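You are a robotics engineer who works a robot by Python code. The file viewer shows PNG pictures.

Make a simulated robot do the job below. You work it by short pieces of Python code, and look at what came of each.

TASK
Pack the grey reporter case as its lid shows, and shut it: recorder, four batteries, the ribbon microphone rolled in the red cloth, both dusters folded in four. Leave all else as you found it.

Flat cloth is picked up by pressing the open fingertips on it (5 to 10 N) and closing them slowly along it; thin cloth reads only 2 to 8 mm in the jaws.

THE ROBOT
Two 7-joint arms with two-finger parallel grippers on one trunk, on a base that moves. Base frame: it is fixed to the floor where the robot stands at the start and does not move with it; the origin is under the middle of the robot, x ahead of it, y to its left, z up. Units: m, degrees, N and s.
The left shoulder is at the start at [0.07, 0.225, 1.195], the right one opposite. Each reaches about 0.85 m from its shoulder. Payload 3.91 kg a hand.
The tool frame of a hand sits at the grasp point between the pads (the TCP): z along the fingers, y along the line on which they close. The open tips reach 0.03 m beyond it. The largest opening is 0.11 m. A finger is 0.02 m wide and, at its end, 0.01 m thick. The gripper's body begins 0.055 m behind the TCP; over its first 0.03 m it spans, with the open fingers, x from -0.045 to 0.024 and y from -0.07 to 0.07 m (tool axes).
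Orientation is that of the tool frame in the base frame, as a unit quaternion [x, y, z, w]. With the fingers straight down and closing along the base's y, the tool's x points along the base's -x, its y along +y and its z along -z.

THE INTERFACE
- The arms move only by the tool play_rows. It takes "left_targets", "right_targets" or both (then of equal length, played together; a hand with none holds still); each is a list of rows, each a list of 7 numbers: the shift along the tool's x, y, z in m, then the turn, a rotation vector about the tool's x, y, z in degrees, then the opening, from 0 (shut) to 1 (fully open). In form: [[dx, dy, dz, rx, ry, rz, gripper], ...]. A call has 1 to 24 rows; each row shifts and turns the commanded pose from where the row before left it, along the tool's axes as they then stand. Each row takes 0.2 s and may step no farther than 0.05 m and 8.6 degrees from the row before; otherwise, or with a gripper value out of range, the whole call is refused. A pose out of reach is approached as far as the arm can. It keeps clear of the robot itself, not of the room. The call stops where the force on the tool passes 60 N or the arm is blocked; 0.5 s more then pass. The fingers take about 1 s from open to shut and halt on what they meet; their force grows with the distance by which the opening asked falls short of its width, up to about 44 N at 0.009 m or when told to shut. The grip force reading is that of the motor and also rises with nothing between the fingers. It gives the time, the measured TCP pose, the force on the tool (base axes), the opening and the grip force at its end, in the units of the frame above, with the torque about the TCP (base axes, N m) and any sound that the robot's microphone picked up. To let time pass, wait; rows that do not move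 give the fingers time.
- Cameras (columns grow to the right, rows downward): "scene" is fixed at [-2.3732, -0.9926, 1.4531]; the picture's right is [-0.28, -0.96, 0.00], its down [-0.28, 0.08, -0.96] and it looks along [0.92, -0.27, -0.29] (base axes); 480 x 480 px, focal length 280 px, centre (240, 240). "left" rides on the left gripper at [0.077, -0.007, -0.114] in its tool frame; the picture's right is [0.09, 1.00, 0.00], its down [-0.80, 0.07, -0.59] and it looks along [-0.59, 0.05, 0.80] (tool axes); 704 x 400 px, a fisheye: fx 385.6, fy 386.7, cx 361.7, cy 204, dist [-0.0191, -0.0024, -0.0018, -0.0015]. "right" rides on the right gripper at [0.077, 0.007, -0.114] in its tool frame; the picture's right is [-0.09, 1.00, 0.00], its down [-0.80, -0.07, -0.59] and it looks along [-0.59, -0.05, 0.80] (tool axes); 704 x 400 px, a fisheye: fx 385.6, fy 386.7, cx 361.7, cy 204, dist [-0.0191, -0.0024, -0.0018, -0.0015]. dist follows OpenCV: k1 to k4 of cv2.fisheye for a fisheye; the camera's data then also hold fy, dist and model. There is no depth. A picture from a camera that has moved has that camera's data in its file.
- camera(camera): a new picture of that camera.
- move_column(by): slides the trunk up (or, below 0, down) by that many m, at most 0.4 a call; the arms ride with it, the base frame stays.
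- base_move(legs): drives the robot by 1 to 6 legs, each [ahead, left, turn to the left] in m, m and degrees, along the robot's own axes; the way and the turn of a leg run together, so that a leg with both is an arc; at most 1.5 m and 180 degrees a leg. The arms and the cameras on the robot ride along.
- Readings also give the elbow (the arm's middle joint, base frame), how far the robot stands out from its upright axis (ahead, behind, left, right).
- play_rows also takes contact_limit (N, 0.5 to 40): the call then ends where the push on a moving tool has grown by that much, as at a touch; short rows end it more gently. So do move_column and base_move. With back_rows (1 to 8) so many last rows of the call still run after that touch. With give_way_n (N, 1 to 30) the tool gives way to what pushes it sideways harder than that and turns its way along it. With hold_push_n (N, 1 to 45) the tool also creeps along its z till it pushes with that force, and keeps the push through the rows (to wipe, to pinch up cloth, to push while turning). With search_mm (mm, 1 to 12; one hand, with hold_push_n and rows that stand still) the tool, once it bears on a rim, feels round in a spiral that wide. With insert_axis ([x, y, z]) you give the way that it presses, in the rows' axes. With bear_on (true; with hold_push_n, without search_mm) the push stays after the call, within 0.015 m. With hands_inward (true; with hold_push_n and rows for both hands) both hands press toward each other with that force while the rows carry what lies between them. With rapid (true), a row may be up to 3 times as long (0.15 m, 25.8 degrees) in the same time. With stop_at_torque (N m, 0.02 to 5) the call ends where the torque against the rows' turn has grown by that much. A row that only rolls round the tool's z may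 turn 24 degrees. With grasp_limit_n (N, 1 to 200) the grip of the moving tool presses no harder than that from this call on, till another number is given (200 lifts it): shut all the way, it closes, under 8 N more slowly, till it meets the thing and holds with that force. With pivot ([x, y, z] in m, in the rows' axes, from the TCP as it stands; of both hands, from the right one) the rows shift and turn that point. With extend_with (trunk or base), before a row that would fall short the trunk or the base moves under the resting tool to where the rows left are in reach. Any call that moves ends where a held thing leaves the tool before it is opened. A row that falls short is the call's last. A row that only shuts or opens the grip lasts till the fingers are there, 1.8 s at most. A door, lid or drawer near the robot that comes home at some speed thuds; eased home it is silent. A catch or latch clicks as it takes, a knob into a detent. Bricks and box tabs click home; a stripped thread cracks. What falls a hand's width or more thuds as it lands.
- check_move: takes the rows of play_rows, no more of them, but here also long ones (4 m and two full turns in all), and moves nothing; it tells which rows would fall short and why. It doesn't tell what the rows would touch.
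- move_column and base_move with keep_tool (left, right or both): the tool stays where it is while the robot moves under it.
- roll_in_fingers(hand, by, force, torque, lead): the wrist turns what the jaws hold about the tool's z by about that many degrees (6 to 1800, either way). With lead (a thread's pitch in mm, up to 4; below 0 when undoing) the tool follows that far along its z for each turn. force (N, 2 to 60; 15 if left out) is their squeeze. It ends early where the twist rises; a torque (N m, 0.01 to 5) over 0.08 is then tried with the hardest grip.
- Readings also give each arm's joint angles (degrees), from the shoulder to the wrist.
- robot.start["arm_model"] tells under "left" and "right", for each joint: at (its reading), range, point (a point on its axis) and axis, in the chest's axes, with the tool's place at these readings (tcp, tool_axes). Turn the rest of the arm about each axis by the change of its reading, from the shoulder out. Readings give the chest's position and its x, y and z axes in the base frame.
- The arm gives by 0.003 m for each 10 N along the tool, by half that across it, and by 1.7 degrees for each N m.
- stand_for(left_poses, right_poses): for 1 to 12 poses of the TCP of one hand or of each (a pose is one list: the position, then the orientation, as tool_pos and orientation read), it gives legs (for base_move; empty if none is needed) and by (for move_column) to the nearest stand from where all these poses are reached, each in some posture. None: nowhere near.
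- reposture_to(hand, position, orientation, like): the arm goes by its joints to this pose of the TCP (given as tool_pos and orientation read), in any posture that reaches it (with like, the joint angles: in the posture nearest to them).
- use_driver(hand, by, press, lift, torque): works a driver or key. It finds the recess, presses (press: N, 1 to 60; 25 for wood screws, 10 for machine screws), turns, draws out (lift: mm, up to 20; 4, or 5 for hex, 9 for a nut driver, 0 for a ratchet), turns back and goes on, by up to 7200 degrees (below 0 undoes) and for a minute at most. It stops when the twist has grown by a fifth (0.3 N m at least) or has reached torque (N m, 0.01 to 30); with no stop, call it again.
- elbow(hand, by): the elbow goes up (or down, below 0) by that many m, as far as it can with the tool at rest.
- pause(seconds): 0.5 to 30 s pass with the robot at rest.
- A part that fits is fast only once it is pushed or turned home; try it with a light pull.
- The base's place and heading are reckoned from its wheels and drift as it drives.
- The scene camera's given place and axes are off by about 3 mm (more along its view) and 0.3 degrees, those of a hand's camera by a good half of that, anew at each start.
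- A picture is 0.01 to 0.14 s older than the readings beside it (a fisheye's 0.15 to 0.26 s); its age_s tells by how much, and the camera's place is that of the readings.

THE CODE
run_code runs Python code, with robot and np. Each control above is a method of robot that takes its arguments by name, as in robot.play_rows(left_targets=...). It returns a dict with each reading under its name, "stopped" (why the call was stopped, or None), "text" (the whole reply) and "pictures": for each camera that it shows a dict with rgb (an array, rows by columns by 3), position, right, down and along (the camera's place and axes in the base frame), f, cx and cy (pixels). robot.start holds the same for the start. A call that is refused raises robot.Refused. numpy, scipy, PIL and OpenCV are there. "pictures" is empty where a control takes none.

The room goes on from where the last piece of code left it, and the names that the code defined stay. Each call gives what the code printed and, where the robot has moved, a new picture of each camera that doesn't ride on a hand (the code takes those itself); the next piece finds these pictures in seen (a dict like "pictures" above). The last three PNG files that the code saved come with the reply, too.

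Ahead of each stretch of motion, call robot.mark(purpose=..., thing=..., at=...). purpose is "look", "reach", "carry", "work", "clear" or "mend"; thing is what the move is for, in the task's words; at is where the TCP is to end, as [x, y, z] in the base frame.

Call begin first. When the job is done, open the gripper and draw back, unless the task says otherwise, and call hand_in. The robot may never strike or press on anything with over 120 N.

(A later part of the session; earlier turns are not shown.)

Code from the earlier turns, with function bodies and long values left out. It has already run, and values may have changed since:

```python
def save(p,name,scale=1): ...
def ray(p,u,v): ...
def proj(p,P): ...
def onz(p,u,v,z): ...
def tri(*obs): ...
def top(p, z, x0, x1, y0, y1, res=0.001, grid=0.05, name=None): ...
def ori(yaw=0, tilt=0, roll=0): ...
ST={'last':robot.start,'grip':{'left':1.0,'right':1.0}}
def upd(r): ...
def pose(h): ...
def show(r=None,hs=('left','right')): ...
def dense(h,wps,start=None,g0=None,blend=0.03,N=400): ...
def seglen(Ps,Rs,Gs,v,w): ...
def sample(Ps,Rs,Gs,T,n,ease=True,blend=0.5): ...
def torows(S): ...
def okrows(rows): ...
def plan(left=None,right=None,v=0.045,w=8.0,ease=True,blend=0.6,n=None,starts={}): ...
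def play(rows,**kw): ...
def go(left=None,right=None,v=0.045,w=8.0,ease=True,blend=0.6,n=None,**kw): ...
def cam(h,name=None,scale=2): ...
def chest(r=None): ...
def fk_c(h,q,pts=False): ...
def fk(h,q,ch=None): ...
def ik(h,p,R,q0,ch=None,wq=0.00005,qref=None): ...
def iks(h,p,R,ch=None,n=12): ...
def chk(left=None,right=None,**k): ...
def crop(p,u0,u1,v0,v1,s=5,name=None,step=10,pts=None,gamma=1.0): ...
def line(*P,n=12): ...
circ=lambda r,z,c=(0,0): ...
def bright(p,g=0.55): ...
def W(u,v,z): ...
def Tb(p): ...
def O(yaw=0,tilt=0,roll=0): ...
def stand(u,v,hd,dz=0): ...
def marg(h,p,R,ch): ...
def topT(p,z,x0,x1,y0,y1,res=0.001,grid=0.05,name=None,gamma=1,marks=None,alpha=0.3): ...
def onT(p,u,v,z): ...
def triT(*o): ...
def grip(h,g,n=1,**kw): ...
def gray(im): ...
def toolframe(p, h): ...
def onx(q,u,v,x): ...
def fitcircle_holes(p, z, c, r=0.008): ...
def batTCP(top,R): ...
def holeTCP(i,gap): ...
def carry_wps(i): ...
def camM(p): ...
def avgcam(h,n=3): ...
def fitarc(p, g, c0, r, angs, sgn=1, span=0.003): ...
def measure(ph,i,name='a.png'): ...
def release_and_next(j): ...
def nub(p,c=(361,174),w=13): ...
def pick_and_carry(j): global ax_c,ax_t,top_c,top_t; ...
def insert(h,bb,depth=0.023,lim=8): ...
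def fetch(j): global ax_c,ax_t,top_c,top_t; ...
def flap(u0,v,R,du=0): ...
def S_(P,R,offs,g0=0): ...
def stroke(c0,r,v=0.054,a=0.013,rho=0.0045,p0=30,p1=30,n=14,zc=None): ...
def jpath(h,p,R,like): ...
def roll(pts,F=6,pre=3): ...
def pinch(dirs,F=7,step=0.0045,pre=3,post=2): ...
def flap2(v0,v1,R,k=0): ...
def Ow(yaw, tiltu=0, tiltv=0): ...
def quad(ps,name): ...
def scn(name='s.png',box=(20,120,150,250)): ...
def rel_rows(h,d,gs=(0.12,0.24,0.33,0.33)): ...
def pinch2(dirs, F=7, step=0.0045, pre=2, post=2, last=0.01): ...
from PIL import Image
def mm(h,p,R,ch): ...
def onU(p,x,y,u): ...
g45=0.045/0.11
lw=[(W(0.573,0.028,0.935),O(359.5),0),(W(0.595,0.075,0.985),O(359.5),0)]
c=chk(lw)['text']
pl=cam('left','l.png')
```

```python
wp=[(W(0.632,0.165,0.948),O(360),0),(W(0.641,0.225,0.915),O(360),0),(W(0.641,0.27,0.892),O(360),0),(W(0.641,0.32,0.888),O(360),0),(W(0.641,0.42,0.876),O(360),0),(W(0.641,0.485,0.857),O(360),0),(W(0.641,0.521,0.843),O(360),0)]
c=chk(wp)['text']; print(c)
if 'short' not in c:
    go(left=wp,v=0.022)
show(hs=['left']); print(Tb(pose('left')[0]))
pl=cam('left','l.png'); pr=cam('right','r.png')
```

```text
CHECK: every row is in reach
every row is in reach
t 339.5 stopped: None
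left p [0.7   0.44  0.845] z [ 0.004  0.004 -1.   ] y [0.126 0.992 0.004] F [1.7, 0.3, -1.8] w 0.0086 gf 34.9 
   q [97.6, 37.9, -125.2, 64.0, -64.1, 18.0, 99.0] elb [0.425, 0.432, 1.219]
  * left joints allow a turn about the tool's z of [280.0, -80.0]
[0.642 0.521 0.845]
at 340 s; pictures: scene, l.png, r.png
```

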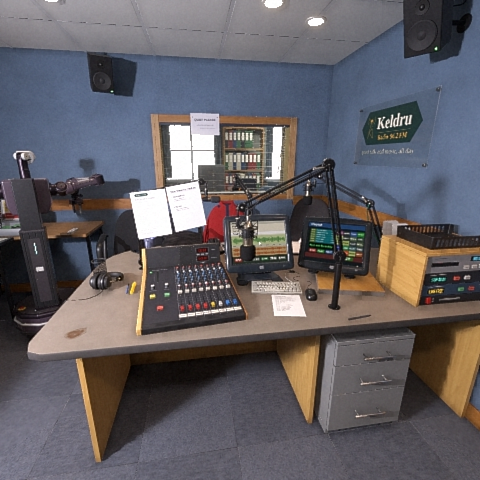

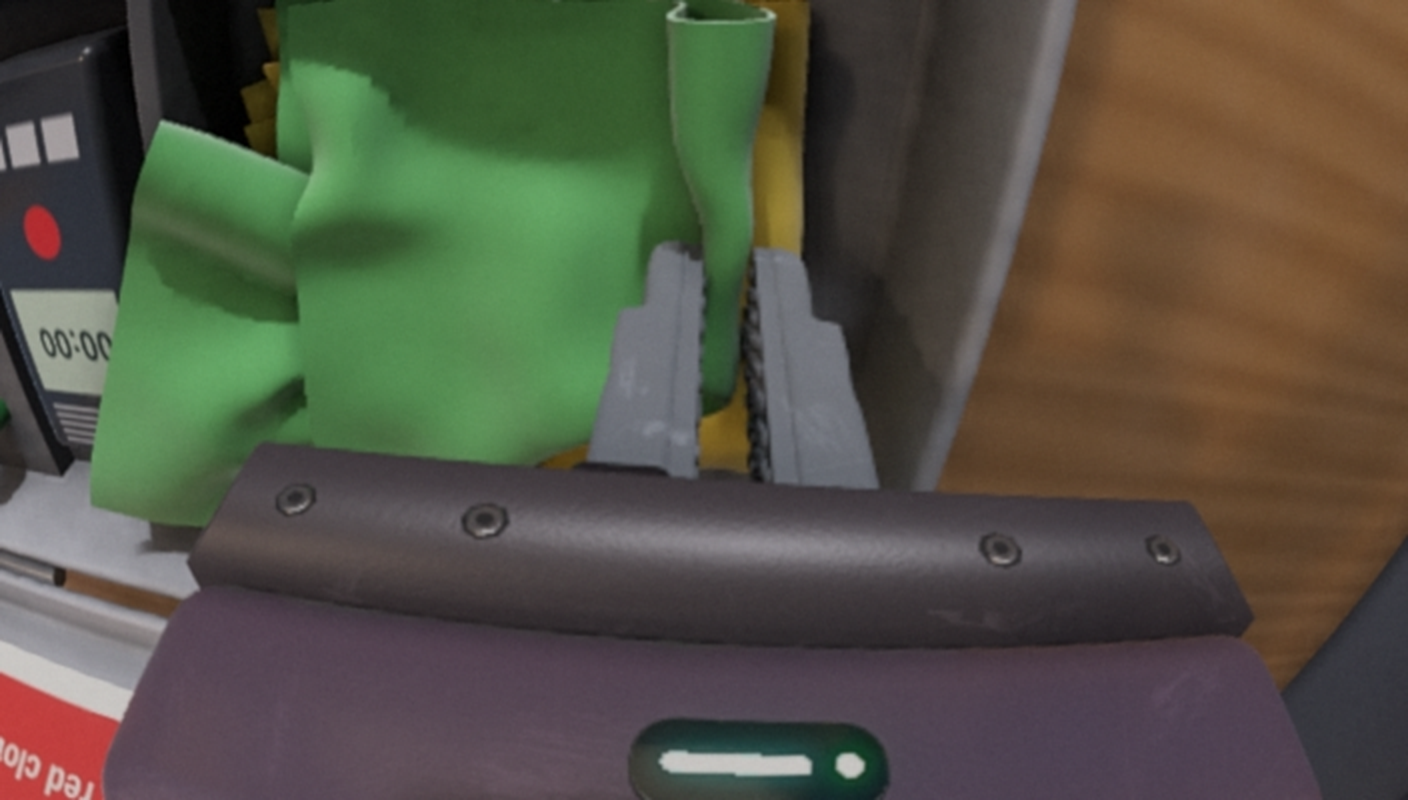

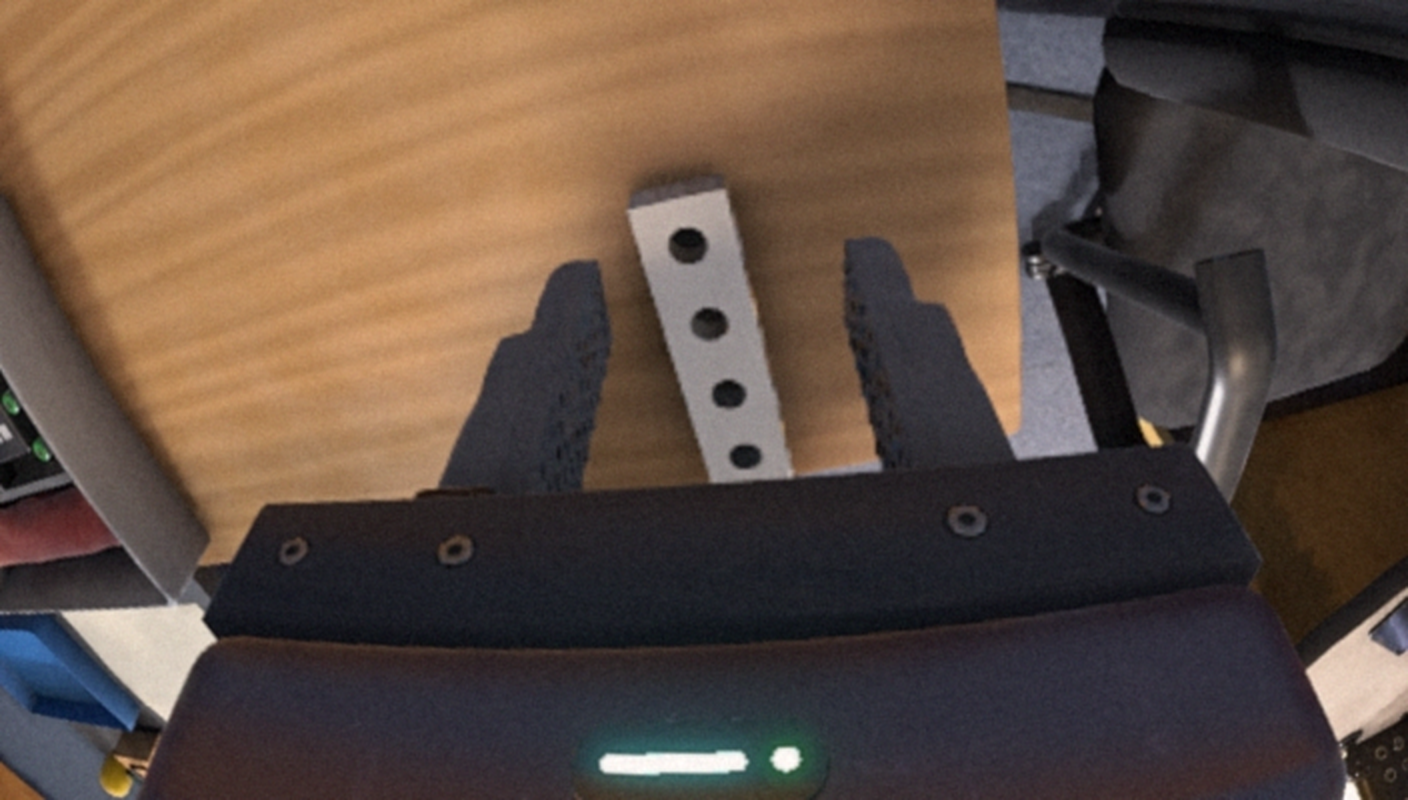

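```python
plg=avgcam('left',5)
for px in [(163,122),(135,200),(93,505),(305,175),(300,320),(305,410),(290,60),(312,445),(540,462),(730,405),(720,20)]:
    print(px,[onT(plg,px[0]/2,px[1]/2,z)[:2] for z in (0.80,0.82,0.84)])
a=np.asarray(plg['rgb']).astype(float)[0:290,20:420]
a=np.clip((a/190.)**0.8*255,0,255).astype(np.uint8)
Image.fromarray(a).resize((1400,1015),Image.BICUBIC).save('c.png')
topT(plg,0.818,0.53,0.75,0.33,0.58,res=0.0003,grid=0.02,name='t.png')
```

```text
(163, 122) [array([0.605, 0.377]), array([0.6  , 0.394]), array([0.595, 0.411])]
(135, 200) [array([0.626, 0.361]), array([0.619, 0.38 ]), array([0.611, 0.399])]
(93, 505) [array([0.75, 0.28]), array([0.727, 0.31 ]), array([0.703, 0.339])]
(305, 175) [array([0.622, 0.419]), array([0.615, 0.431]), array([0.608, 0.443])]
(300, 320) [array([0.663, 0.41 ]), array([0.65 , 0.423]), array([0.638, 0.436])]
(305, 410) [array([0.693, 0.404]), array([0.677, 0.418]), array([0.661, 0.432])]
(290, 60) [array([0.594, 0.419]), array([0.59 , 0.431]), array([0.587, 0.443])]
(312, 445) [array([0.706, 0.403]), array([0.688, 0.417]), array([0.67 , 0.431])]
(540, 462) [array([0.705, 0.475]), array([0.688, 0.48 ]), array([0.67 , 0.484])]
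(730, 405) [array([0.681, 0.525]), array([0.667, 0.524]), array([0.652, 0.522])]
(720, 20) [array([0.586, 0.515]), array([0.584, 0.515]), array([0.581, 0.515])]
at 340 s; pictures: c.png, t.png
```

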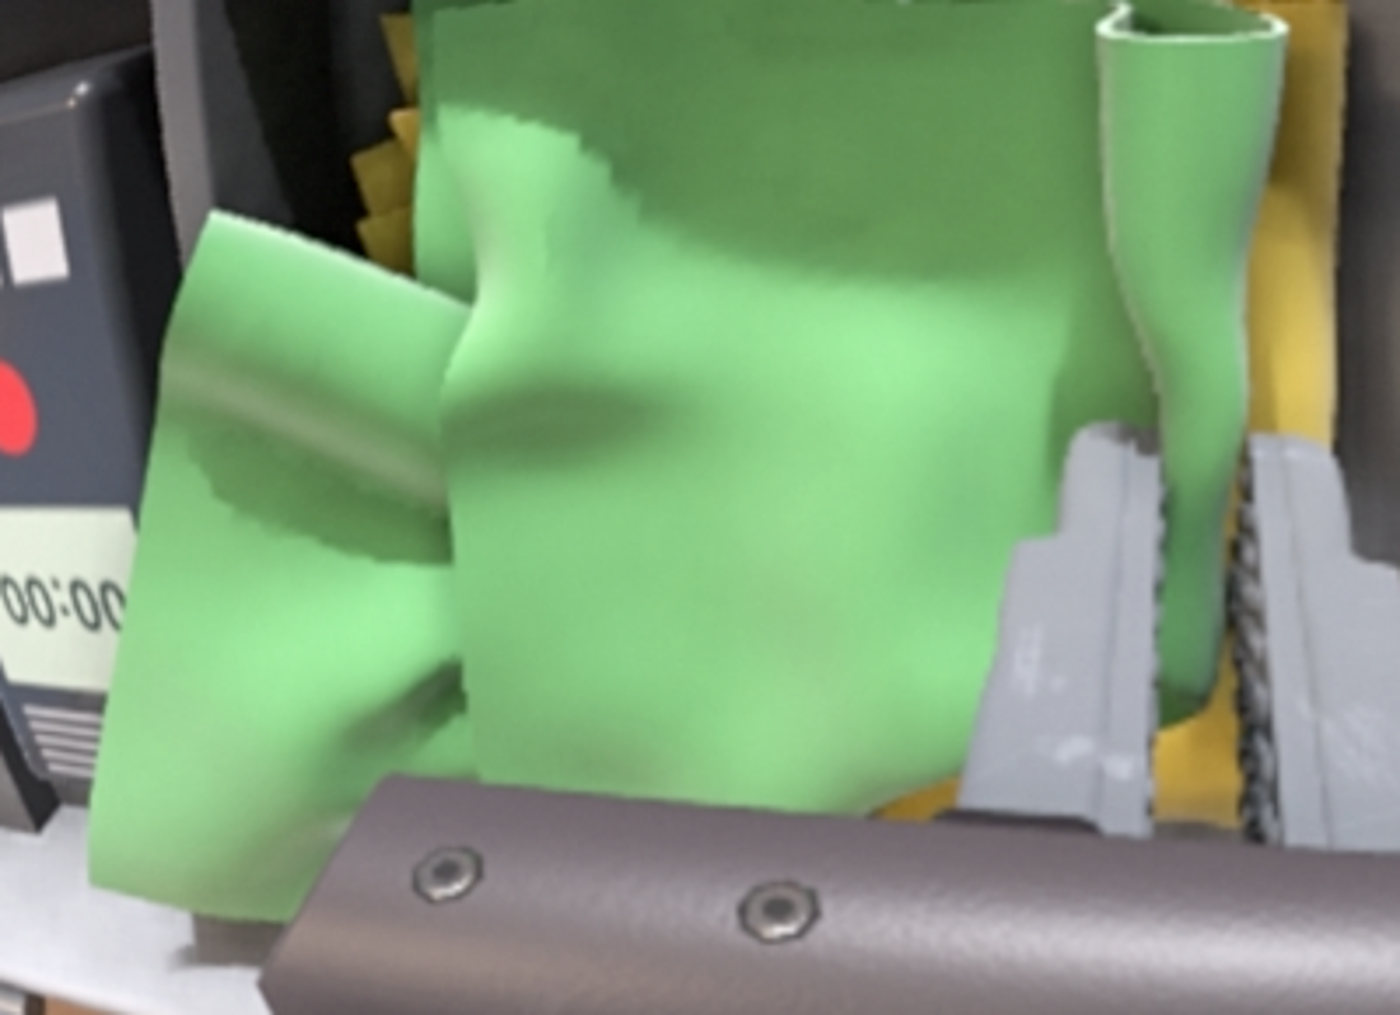

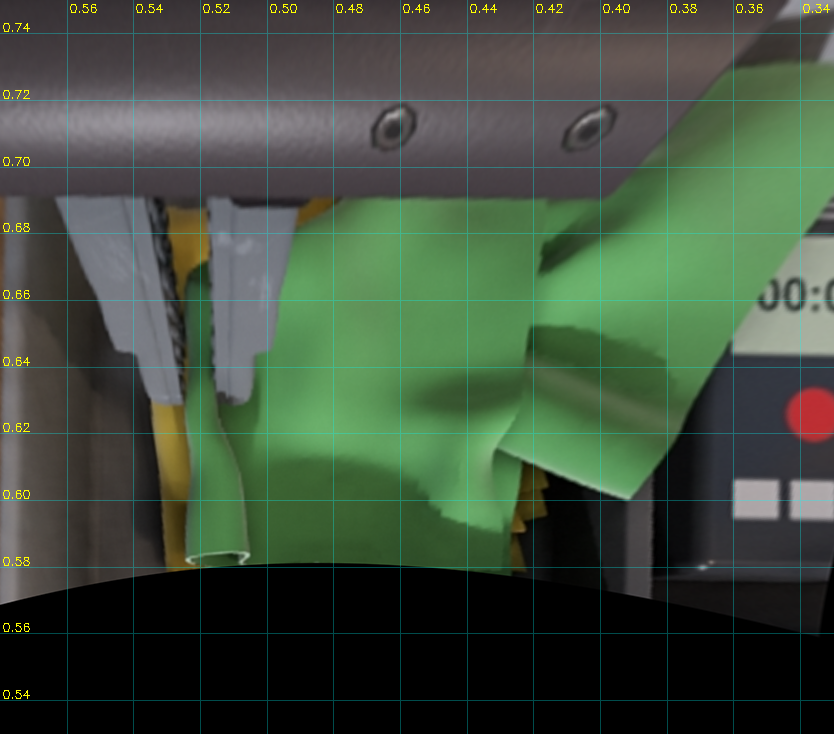

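```python
def fake(p,tcp,R):
    p0,R0=pose('left'); dR=R*R0.inv(); q=dict(p)
    q['position']=list(tcp+dR.apply(np.array(p['position'])-p0))
    for k in ('right','down','along'): q[k]=list(dR.apply(p[k]))
    return q
f=fake(plg,W(0.571,0.026,0.812),O(359.5))
print('green pinched: bottom R',onT(f,105,34,0.7815),'top R',onT(f,125,10,0.784),'bottom L',onT(f,625,54,0.7815),'top L',onT(f,635,76,0.785))
f=fake(plg,W(0.572,0.029,0.895),O(352))
print('green before: bottom R',onT(f,150,32,0.7815),'top R',onT(f,164,13,0.784),'bottom L',onT(f,558,4,0.7815),'top L',onT(f,569,9,0.785))
f=fake(plg,W(0.5687,0.048,0.812),O(353.5))
print('yellow pinched: R',onT(f,111,6,0.7815),'L',onT(f,630,70,0.7815))
f=fake(plg,W(0.596,0.076,0.982),O(359.5))
for px in [(955,160),(880,85),(530,285),(598,178),(660,15),(808,15),(720,390)]:
    print(px,[onT(f,px[0]/2,px[1]/2,z) for z in (0.83,0.86,0.89,0.93)])
```

```text
green pinched: bottom R [ 0.519 -0.089  0.781] top R [ 0.509 -0.075  0.784] bottom L [0.509 0.137 0.781] top L [0.517 0.144 0.785]
green before: bottom R [ 0.519 -0.105  0.781] top R [ 0.509 -0.09   0.784] bottom L [0.515 0.153 0.781] top L [0.517 0.159 0.785]
yellow pinched: R [ 0.493 -0.055  0.781] L [0.526 0.17  0.781]
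(955, 160) [array([0.595, 0.161, 0.83 ]), array([0.587, 0.15 , 0.86 ]), array([0.578, 0.14 , 0.89 ]), array([0.567, 0.126, 0.93 ])]
(880, 85) [array([0.571, 0.128, 0.83 ]), array([0.565, 0.121, 0.86 ]), array([0.559, 0.115, 0.89 ]), array([0.552, 0.106, 0.93 ])]
(530, 285) [array([0.661, 0.004, 0.83 ]), array([0.645, 0.011, 0.86 ]), array([0.629, 0.019, 0.89 ]), array([0.608, 0.028, 0.93 ])]
(598, 178) [array([0.615, 0.031, 0.83 ]), array([0.604, 0.035, 0.86 ]), array([0.593, 0.04 , 0.89 ]), array([0.579, 0.045, 0.93 ])]
(660, 15) [array([0.554, 0.051, 0.83 ]), array([0.55 , 0.053, 0.86 ]), array([0.546, 0.055, 0.89 ]), array([0.541, 0.058, 0.93 ])]
(808, 15) [array([0.549, 0.1  , 0.83 ]), array([0.546, 0.097, 0.86 ]), array([0.543, 0.093, 0.89 ]), array([0.538, 0.088, 0.93 ])]
(720, 390) [array([0.706, 0.083, 0.83 ]), array([0.684, 0.081, 0.86 ]), array([0.663, 0.08 , 0.89 ]), array([0.635, 0.078, 0.93 ])]
at 340 s; pictures: none, as the robot has not moved
```

```python
robot.mark(purpose='mend',thing='green duster (inner layer slid out; back to the table to fold it anew)',at=list(W(0.62,0.06,1.09)))
wp=[(W(0.638,0.505,0.90),O(360),0),(W(0.628,0.46,1.02),O(358),0),(W(0.62,0.38,1.09),O(352),0),(W(0.62,0.20,1.10),O(345),0),(W(0.62,0.06,1.09),O(340),0)]
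c=chk(wp)['text']; print(c)
if 'short' not in c:
    go(left=wp,v=0.03)
show(); print(Tb(pose('left')[0]))
pl=cam('left','l.png'); pr=cam('right','r.png'); s=scn()
```

```text
CHECK: every row is in reach
every row is in reach
t 345.1 stopped: None
left p [ 0.625 -0.014  1.089] z [-0.002  0.    -1.   ] y [ 0.449  0.893 -0.   ] F [2.8, -0.7, -0.2] w 0.0084 gf 33.5 
   q [132.6, -2.2, -108.2, 90.0, -69.7, 42.4, 144.0] elb [0.448, 0.23, 1.396]
right p [ 0.593 -0.255  0.969] z [ 0.     0.002 -1.   ] y [-0.275 -0.961 -0.002] F [-0.1, -0.6, 0.1] w 0.0494 gf 0.0 
   q [146.9, 75.9, -142.6, 134.9, -84.0, 10.6, -8.1] elb [0.438, -0.497, 1.26]
  * left joints allow a turn about the tool's z of [210.0, -30.0]
[0.622 0.061 1.09 ]
at 346 s; pictures: scene, l.png, r.png, s.png
```

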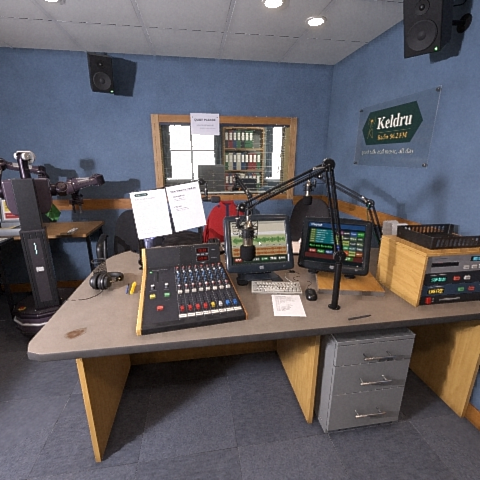

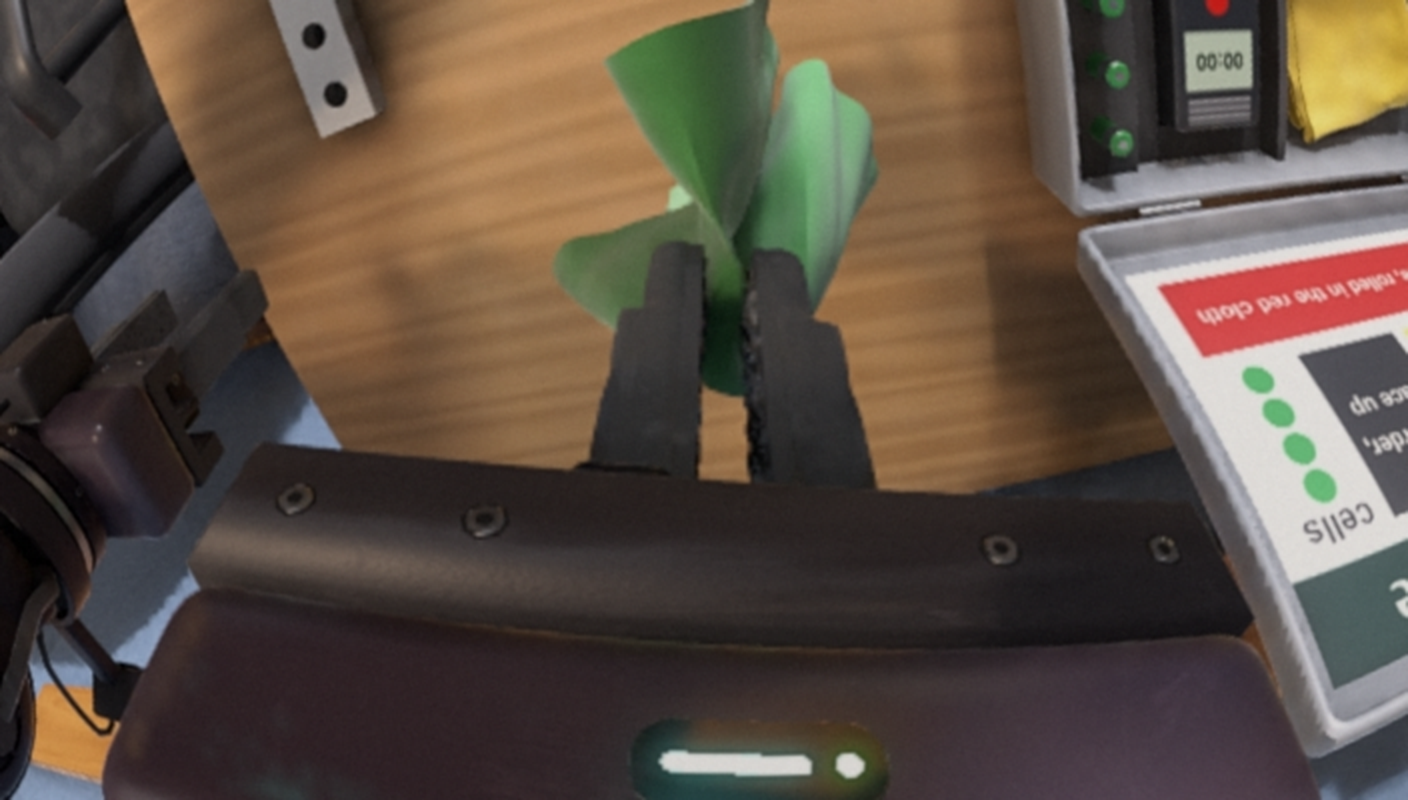

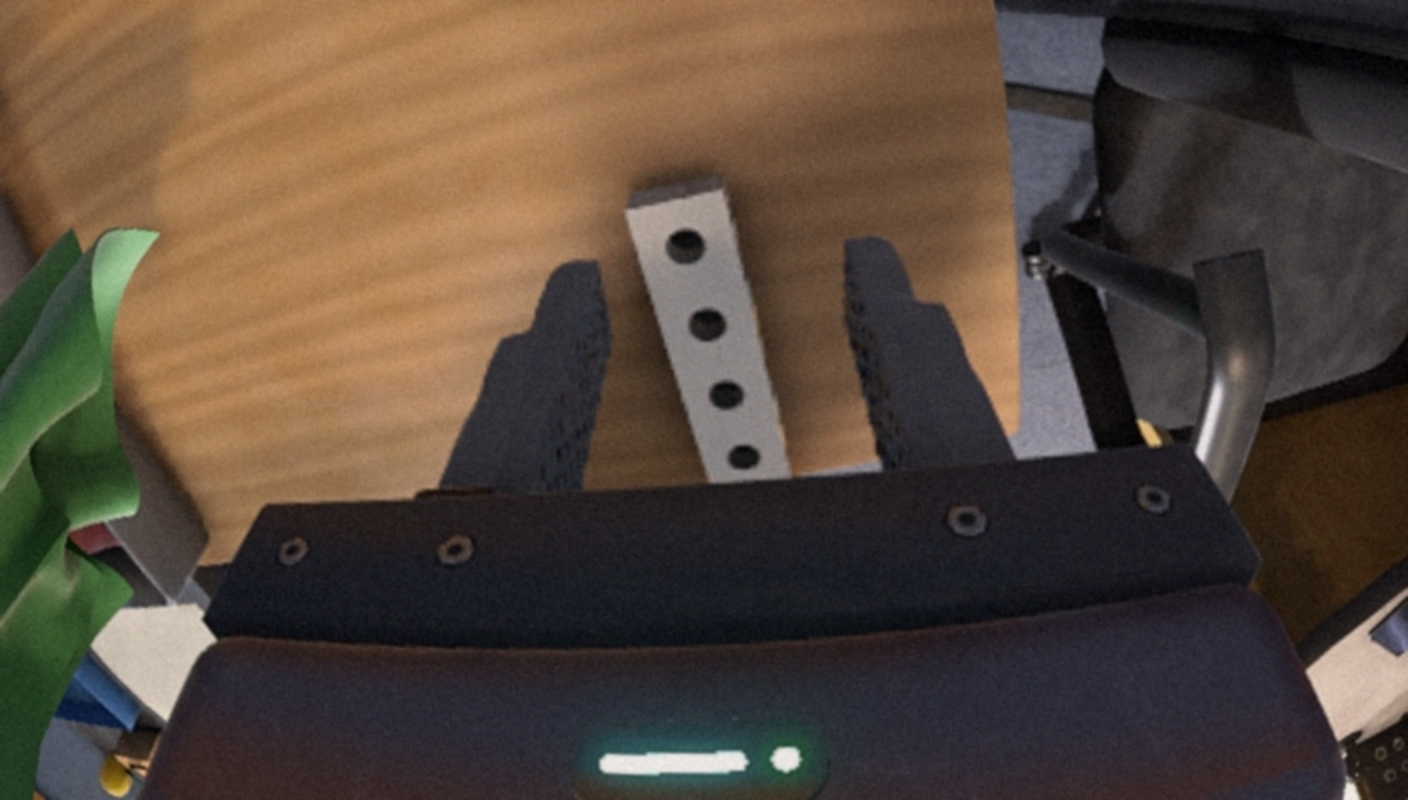

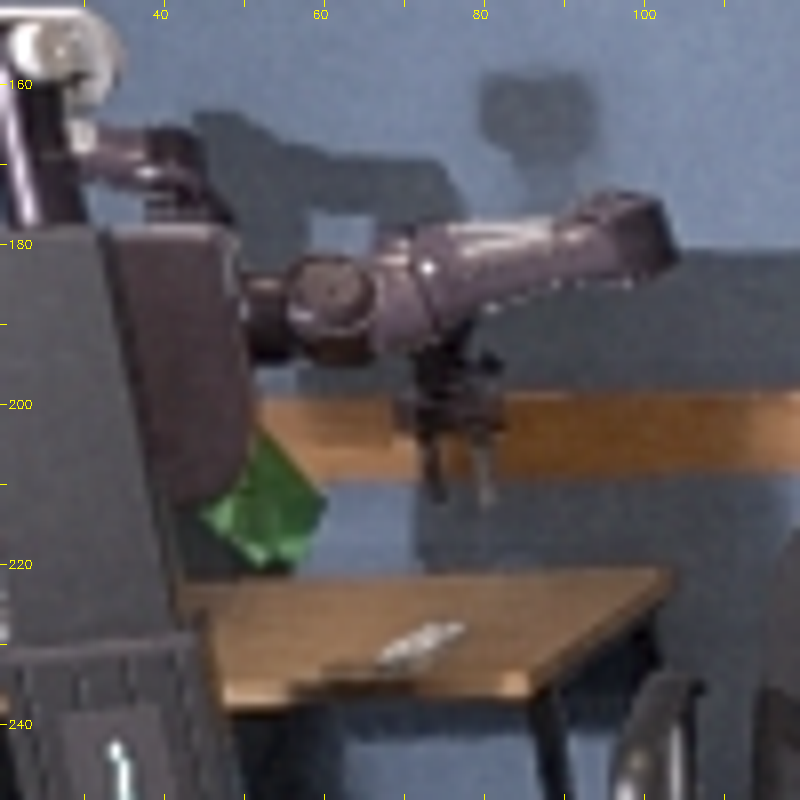

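```python
pl=avgcam('left',4); pr=avgcam('right',4)
sc=robot.camera(camera='scene')['pictures']['scene']
def ray(p,x,y):
    a=onT(p,x,y,0.9); b=onT(p,x,y,0.8); return a,b
for nm,(x,y) in dict(B1=(79,116),B2=(36,114),M=(68,256),A1=(66,298),F1=(50,190),top=(55,116)).items():
    print(nm)
    for v in (-0.02,0.0,0.02,0.04,0.06,0.08,0.10):
        a,b=ray(pr,x,y); t=(v-a[1])/(b[1]-a[1]); q=a+t*(b-a)
        print('   ',q,'left px',2*np.array(proj(pl,W(*q))).round(),'scene',np.array(proj(sc,W(*q))).round(1))
a=np.asarray(pl['rgb']).astype(float)[0:210,260:460]
a=np.clip((a/190.)**0.8*255,0,255).astype(np.uint8)
Image.fromarray(a).resize((1000,1050),Image.BICUBIC).save('c.png')
a=np.asarray(pr['rgb']).astype(float)[90:400,0:130]
a=np.clip((a/190.)**0.7*255,0,255).astype(np.uint8)
Image.fromarray(a).resize((520,1240),Image.BICUBIC).save('c2.png')
```

```text
B1
Traceback (most recent call last):
  File "code17", line 11, in onT
    def onT(p,u,v,z): return Tb(onz(p,u,v,z)).round(4)
                                ~~~^^^^^^^^^
  File "code2", line 27, in onz
    d=ray(p,u,v); o=np.array(p['position']); return o+d*(z-o[2])/d[2]
  File "code121", line 4, in ray
    a=onT(p,x,y,0.9); b=onT(p,x,y,0.8); return a,b
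  File "code17", line 11, in onT
    def onT(p,u,v,z): return Tb(onz(p,u,v,z)).round(4)
                                ~~~^^^^^^^^^
RecursionError: maximum recursion depth exceeded
at 348 s; pictures: none, as the robot has not moved
```

```python
import linecache,re
src=''.join(linecache.getlines('code2'))
m=re.search(r'^def ray\(.*?(?=^def |\Z)',src,re.S|re.M); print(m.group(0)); exec(m.group(0))
def onV(p,x,y,v):
    o=Tb(np.array(p['position'])); d=Tb(np.array(p['position'])+ray(p,x,y))-o; return o+d*(v-o[1])/d[1]
for nm,(x,y) in dict(B1=(79,116),B2=(36,114),M=(68,256),A1=(66,298),F1=(50,190),top=(55,116)).items():
    print(nm)
    for v in (-0.02,0.0,0.02,0.04,0.06,0.08,0.10):
        q=onV(pr,x,y,v)
        print('   ',q,'left px',2*np.array(proj(pl,W(*q))).round(),'scene',np.array(proj(sc,W(*q))).round(1))
a=np.asarray(pl['rgb']).astype(float)[0:210,260:460]
a=np.clip((a/190.)**0.8*255,0,255).astype(np.uint8)
Image.fromarray(a).resize((1000,1050),Image.BICUBIC).save('c.png')
a=np.asarray(pr['rgb']).astype(float)[90:400,0:130]
a=np.clip((a/190.)**0.7*255,0,255).astype(np.uint8)
Image.fromarray(a).resize((520,1240),Image.BICUBIC).save('c2.png')
```

```text
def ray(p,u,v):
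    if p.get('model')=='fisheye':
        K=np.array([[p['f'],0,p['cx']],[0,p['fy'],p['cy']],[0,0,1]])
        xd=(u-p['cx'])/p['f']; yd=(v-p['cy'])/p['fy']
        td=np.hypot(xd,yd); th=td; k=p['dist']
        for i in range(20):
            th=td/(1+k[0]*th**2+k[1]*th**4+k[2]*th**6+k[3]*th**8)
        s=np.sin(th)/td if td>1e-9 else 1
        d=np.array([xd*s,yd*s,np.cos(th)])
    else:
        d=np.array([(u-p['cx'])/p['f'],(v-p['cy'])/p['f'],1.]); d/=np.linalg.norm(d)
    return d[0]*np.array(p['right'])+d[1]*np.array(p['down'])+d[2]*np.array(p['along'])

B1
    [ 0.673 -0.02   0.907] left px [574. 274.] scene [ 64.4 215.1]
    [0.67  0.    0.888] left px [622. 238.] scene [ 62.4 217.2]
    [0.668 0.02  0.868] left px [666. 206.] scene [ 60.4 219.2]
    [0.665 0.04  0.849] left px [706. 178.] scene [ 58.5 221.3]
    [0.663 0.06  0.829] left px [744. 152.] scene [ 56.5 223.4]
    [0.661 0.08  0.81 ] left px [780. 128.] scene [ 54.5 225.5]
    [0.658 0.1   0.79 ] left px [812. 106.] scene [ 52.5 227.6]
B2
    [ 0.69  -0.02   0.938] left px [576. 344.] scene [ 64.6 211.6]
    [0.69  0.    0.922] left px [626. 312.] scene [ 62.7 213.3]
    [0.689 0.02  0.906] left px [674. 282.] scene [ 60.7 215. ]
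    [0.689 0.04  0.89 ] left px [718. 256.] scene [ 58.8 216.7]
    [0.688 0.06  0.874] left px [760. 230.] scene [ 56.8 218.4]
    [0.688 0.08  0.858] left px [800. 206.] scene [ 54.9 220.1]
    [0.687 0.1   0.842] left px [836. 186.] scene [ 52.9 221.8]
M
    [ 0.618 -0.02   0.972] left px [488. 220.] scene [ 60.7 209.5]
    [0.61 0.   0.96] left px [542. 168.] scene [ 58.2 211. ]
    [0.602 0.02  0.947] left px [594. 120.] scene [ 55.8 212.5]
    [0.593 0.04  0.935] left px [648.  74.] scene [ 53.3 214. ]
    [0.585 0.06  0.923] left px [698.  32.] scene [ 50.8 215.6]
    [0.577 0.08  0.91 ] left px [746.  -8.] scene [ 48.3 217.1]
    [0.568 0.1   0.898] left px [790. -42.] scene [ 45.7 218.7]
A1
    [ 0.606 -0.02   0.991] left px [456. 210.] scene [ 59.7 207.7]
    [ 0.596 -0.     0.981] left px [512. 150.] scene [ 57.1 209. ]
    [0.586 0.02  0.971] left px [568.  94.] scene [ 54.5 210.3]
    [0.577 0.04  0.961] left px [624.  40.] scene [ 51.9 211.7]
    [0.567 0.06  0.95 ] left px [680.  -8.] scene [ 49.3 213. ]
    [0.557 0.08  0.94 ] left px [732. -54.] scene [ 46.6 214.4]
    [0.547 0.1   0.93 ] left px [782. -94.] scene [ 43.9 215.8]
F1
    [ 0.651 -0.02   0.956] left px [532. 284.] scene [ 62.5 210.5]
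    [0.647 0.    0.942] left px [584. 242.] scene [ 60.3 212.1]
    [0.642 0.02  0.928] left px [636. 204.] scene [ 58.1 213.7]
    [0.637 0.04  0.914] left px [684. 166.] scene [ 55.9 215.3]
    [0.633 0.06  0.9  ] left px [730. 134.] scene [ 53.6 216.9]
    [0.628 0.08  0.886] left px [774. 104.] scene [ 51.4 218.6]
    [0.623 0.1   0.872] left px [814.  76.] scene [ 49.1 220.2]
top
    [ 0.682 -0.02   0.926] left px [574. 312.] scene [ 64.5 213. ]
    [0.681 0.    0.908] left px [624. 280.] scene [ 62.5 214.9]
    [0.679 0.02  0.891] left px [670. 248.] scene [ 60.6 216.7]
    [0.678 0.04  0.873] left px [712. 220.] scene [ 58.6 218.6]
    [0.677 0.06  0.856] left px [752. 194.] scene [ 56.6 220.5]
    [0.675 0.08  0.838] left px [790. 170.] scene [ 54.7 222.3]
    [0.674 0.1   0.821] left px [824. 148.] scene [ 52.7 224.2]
at 348 s; pictures: c.png, c2.png
```

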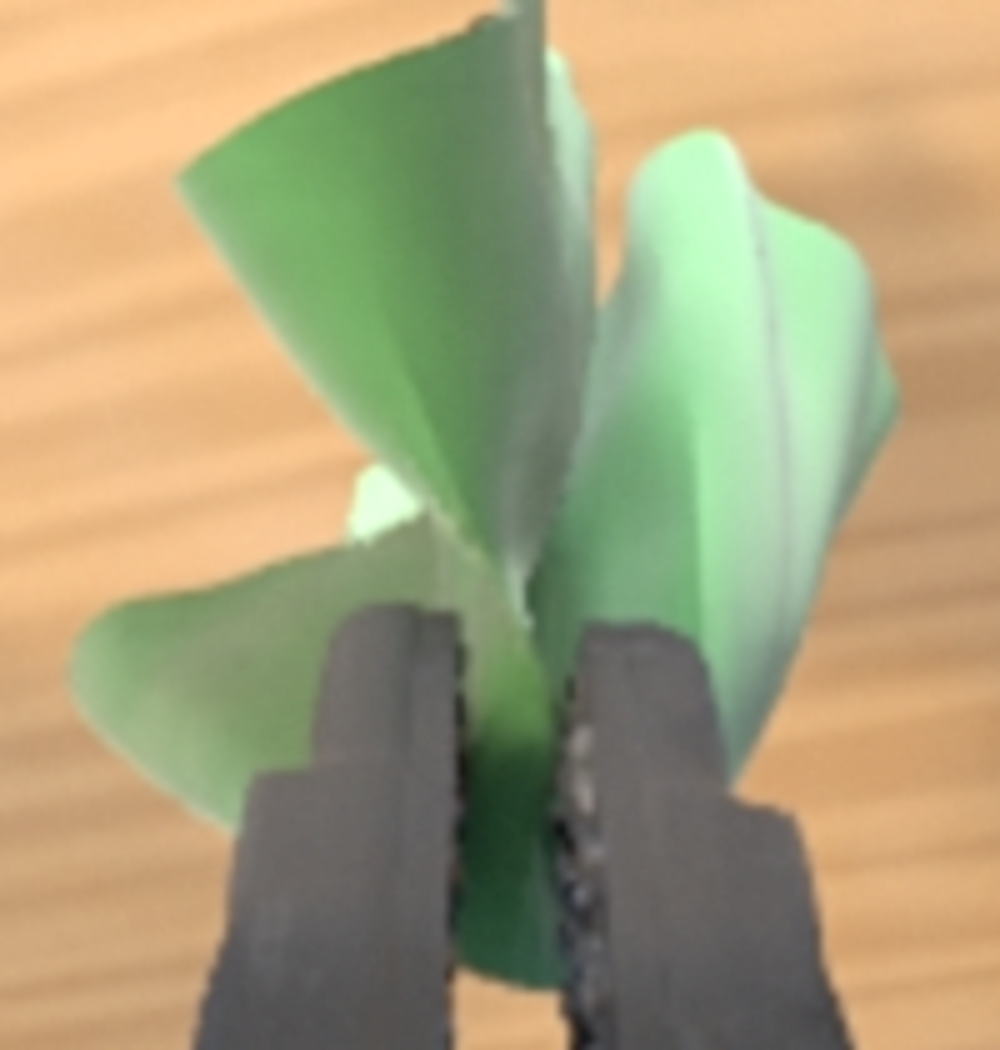

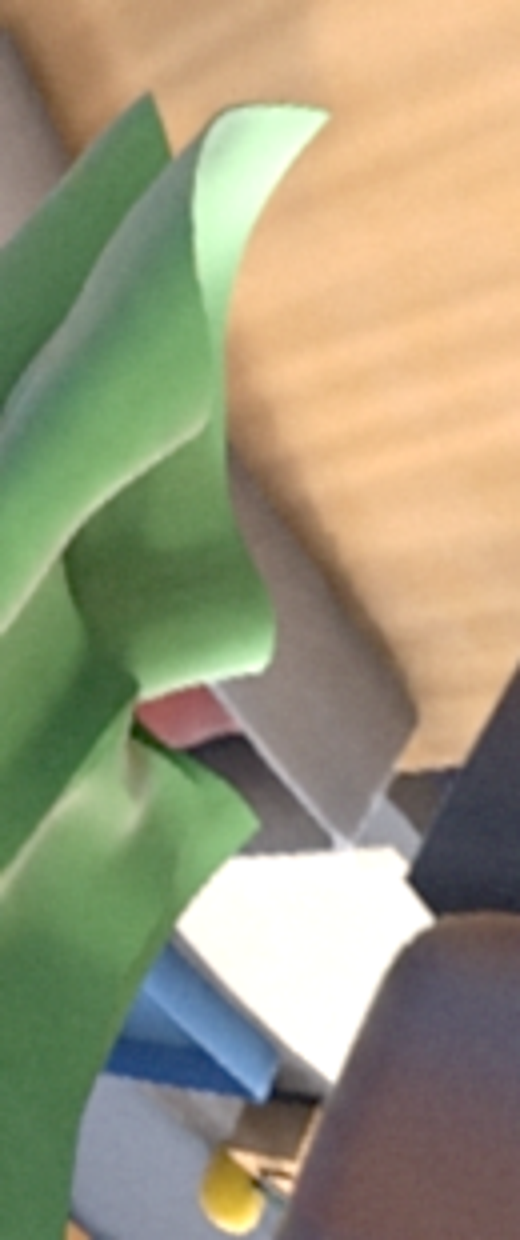

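```python
wp=[(W(0.54,0.05,1.06),O(348),0),(W(0.495,0.045,1.025),O(352),0),(W(0.52,0.045,1.0),O(353),0),(W(0.60,0.045,0.965),Ow(355,3,0),0),(W(0.69,0.045,0.915),Ow(356,9,0),0),(W(0.755,0.045,0.865),Ow(356,14,0),0)]
c=chk(wp)['text']; print(c)
if 'short' not in c:
    go(left=wp,v=0.022)
show(); print(Tb(pose('left')[0]))
pl=cam('left','l.png'); pr=cam('right','r.png')
topT(pr,0.783,0.45,0.82,-0.12,0.22,res=0.0004,grid=0.02,name='t.png',gamma=0.8)
```

```text
CHECK: left hand would fall short: row 2 (row 2: joint 5, 7 at its end (1 is at the shoulder); short by 0.015 m and 1.0 degrees; another posture of the arm reaches the last pose; with extend_with the robot looks for a place from which the rows are in reach)
left hand would fall short: row 2 (row 2: joint 5, 7 at its end (1 is at the shoulder); short by 0.015 m and 1.0 degrees; another posture of the arm reaches the last pose; with extend_with the robot looks for a place from which the rows are in reach)
t 345.1 stopped: None
left p [ 0.625 -0.014  1.089] z [-0.002  0.    -1.   ] y [ 0.449  0.893 -0.   ] F [2.8, -0.7, -0.2] w 0.0084 gf 33.5 
   q [132.6, -2.2, -108.2, 90.0, -69.7, 42.4, 144.0] elb [0.448, 0.23, 1.396]
right p [ 0.593 -0.255  0.969] z [ 0.     0.002 -1.   ] y [-0.275 -0.961 -0.002] F [-0.1, -0.6, 0.1] w 0.0494 gf 0.0 
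   q [146.9, 75.9, -142.6, 134.9, -84.0, 10.6, -8.1] elb [0.438, -0.497, 1.26]
  * left joints allow a turn about the tool's z of [210.0, -30.0]
[0.622 0.061 1.09 ]
at 348 s; pictures: scene, l.png, r.png, t.png
```

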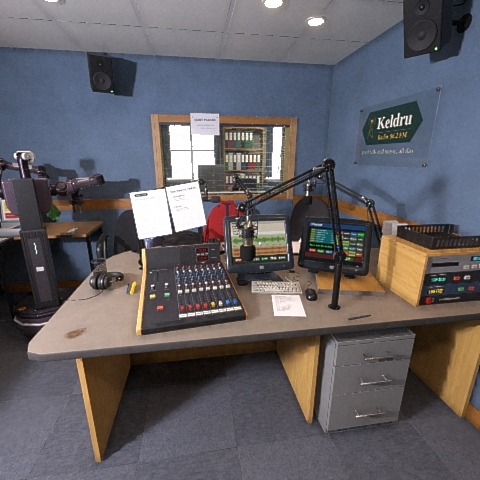

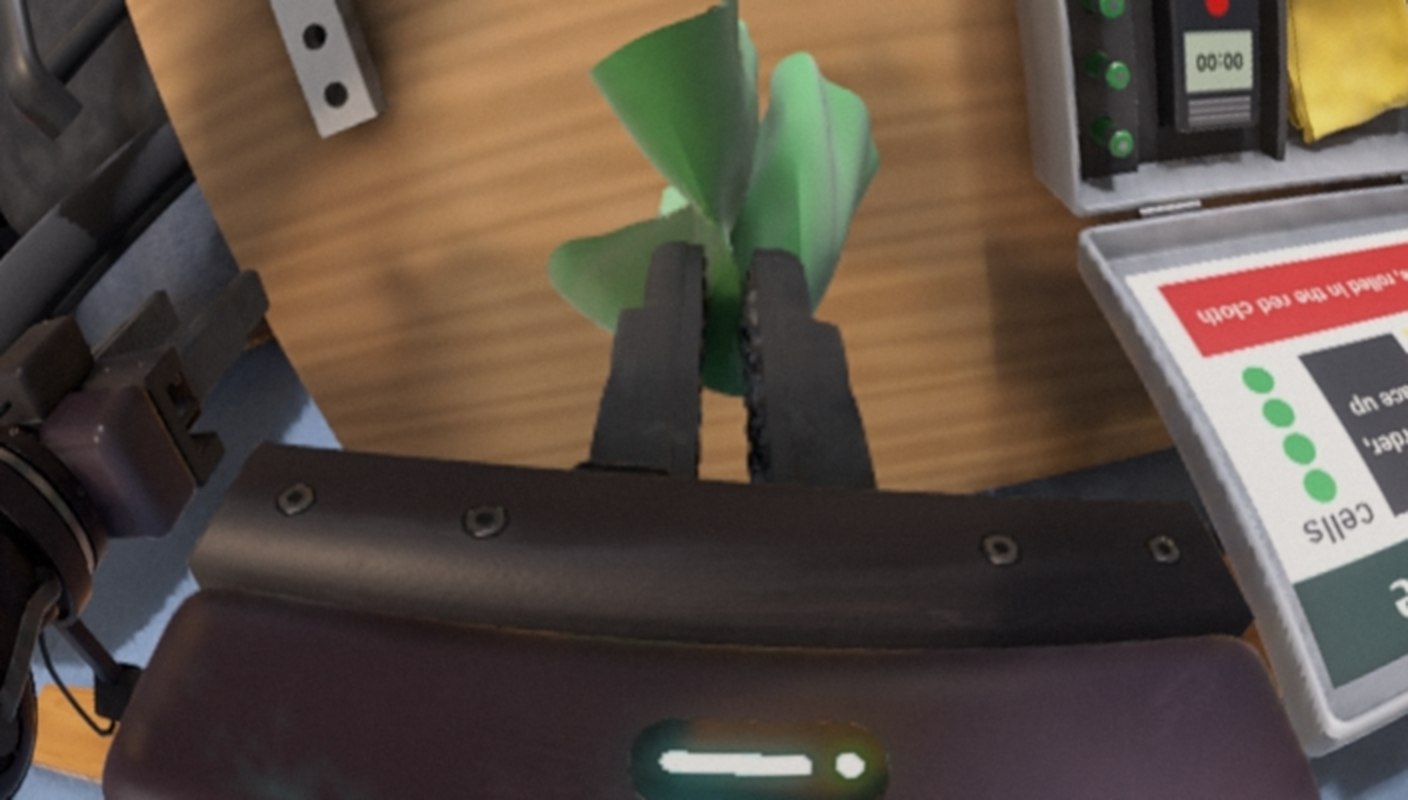

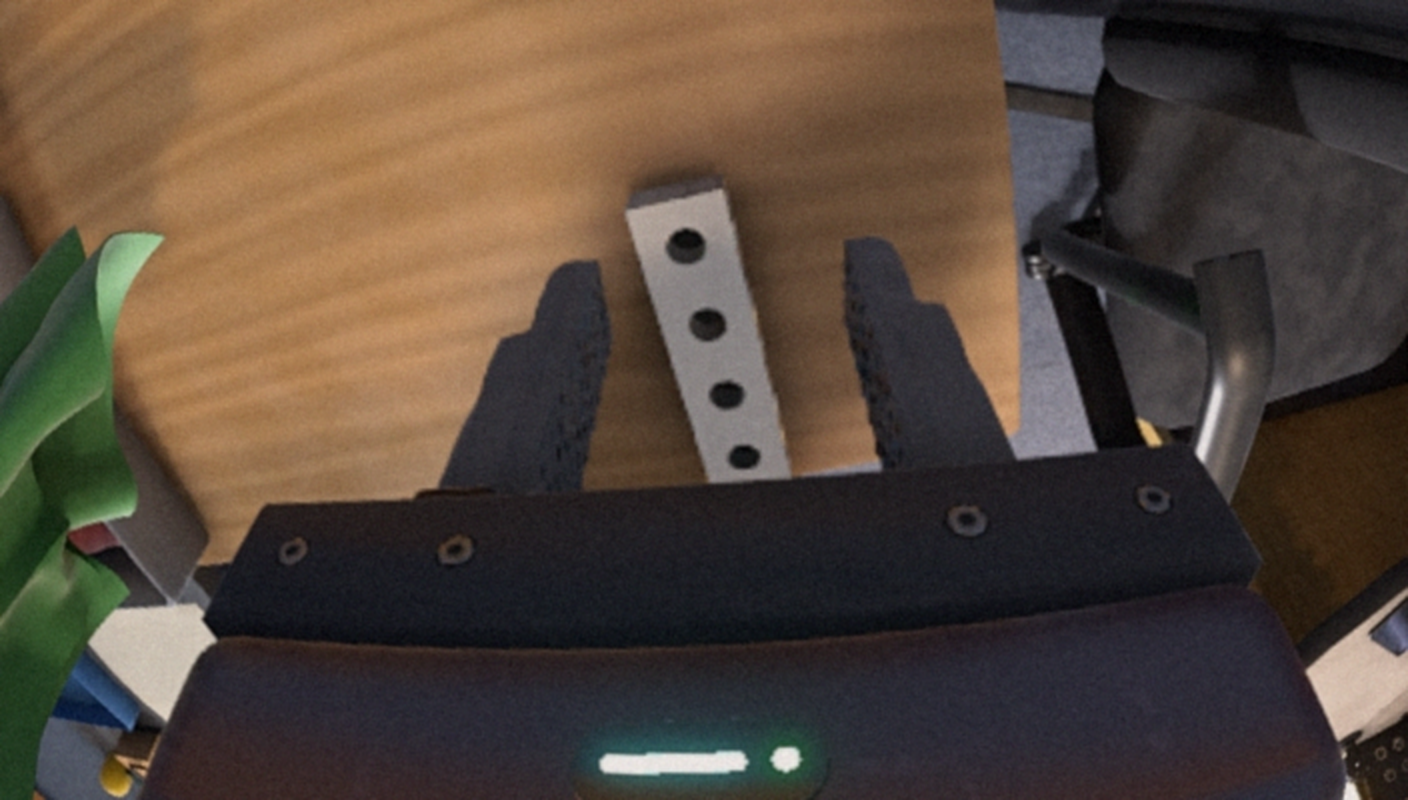

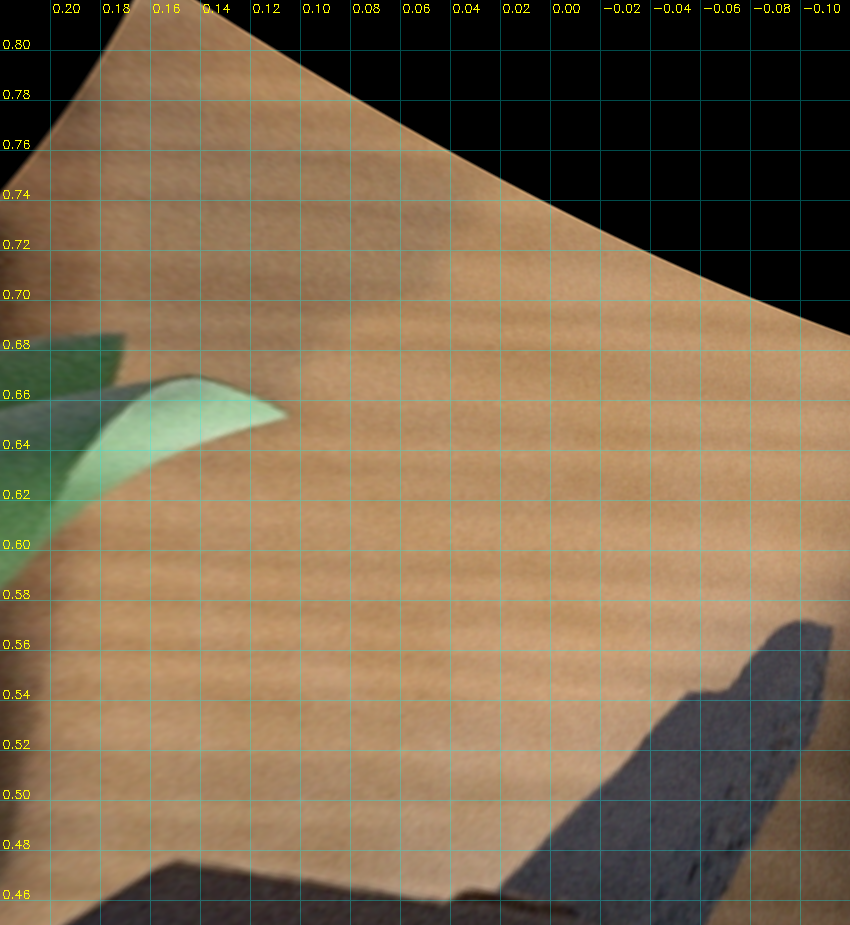

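```python
for u0,y0 in [(0.51,346),(0.52,345),(0.53,343)]:
    wp=[(W(u0+0.035,0.05,1.06),O(y0-1),0),(W(u0,0.045,1.025),O(y0),0),(W(u0+0.025,0.045,1.0),O(y0+3),0),(W(u0+0.10,0.045,0.965),Ow(353,3,0),0),(W(u0+0.185,0.045,0.915),Ow(356,10,0),0),(W(u0+0.245,0.045,0.865),Ow(356,16,0),0)]
    c=chk(wp)['text']; print(u0,c[:200])
    if 'short' not in c: break
if 'short' not in c:
    go(left=wp,v=0.022)
show(); print(Tb(pose('left')[0]))
pl=cam('left','l.png'); pr=cam('right','r.png')
topT(pr,0.783,0.45,0.82,-0.12,0.22,res=0.0004,grid=0.02,name='t.png',gamma=0.8)
```

```text
CHECK: every row is in reach
0.51 every row is in reach
t 352.4 stopped: None
left p [ 0.755 -0.046  0.865] z [ 0.273 -0.036 -0.961] y [0.189 0.982 0.017] F [1.2, 0.1, -0.6] w 0.0084 gf 33.7 
   q [95.3, -14.0, -115.6, 62.1, -59.7, 3.0, 146.4] elb [0.521, 0.185, 1.217]
right p [ 0.593 -0.255  0.969] z [ 0.     0.002 -1.   ] y [-0.275 -0.961 -0.002] F [-0.1, 0.0, -0.2] w 0.0494 gf 0.1 
   q [146.9, 76.0, -142.7, 135.0, -83.9, 10.4, -8.0] elb [0.438, -0.497, 1.261]
  * left joints allow a turn about the tool's z of [70.0, -70.0]
[0.755 0.045 0.865]
at 353 s; pictures: scene, l.png, r.png, t.png
```

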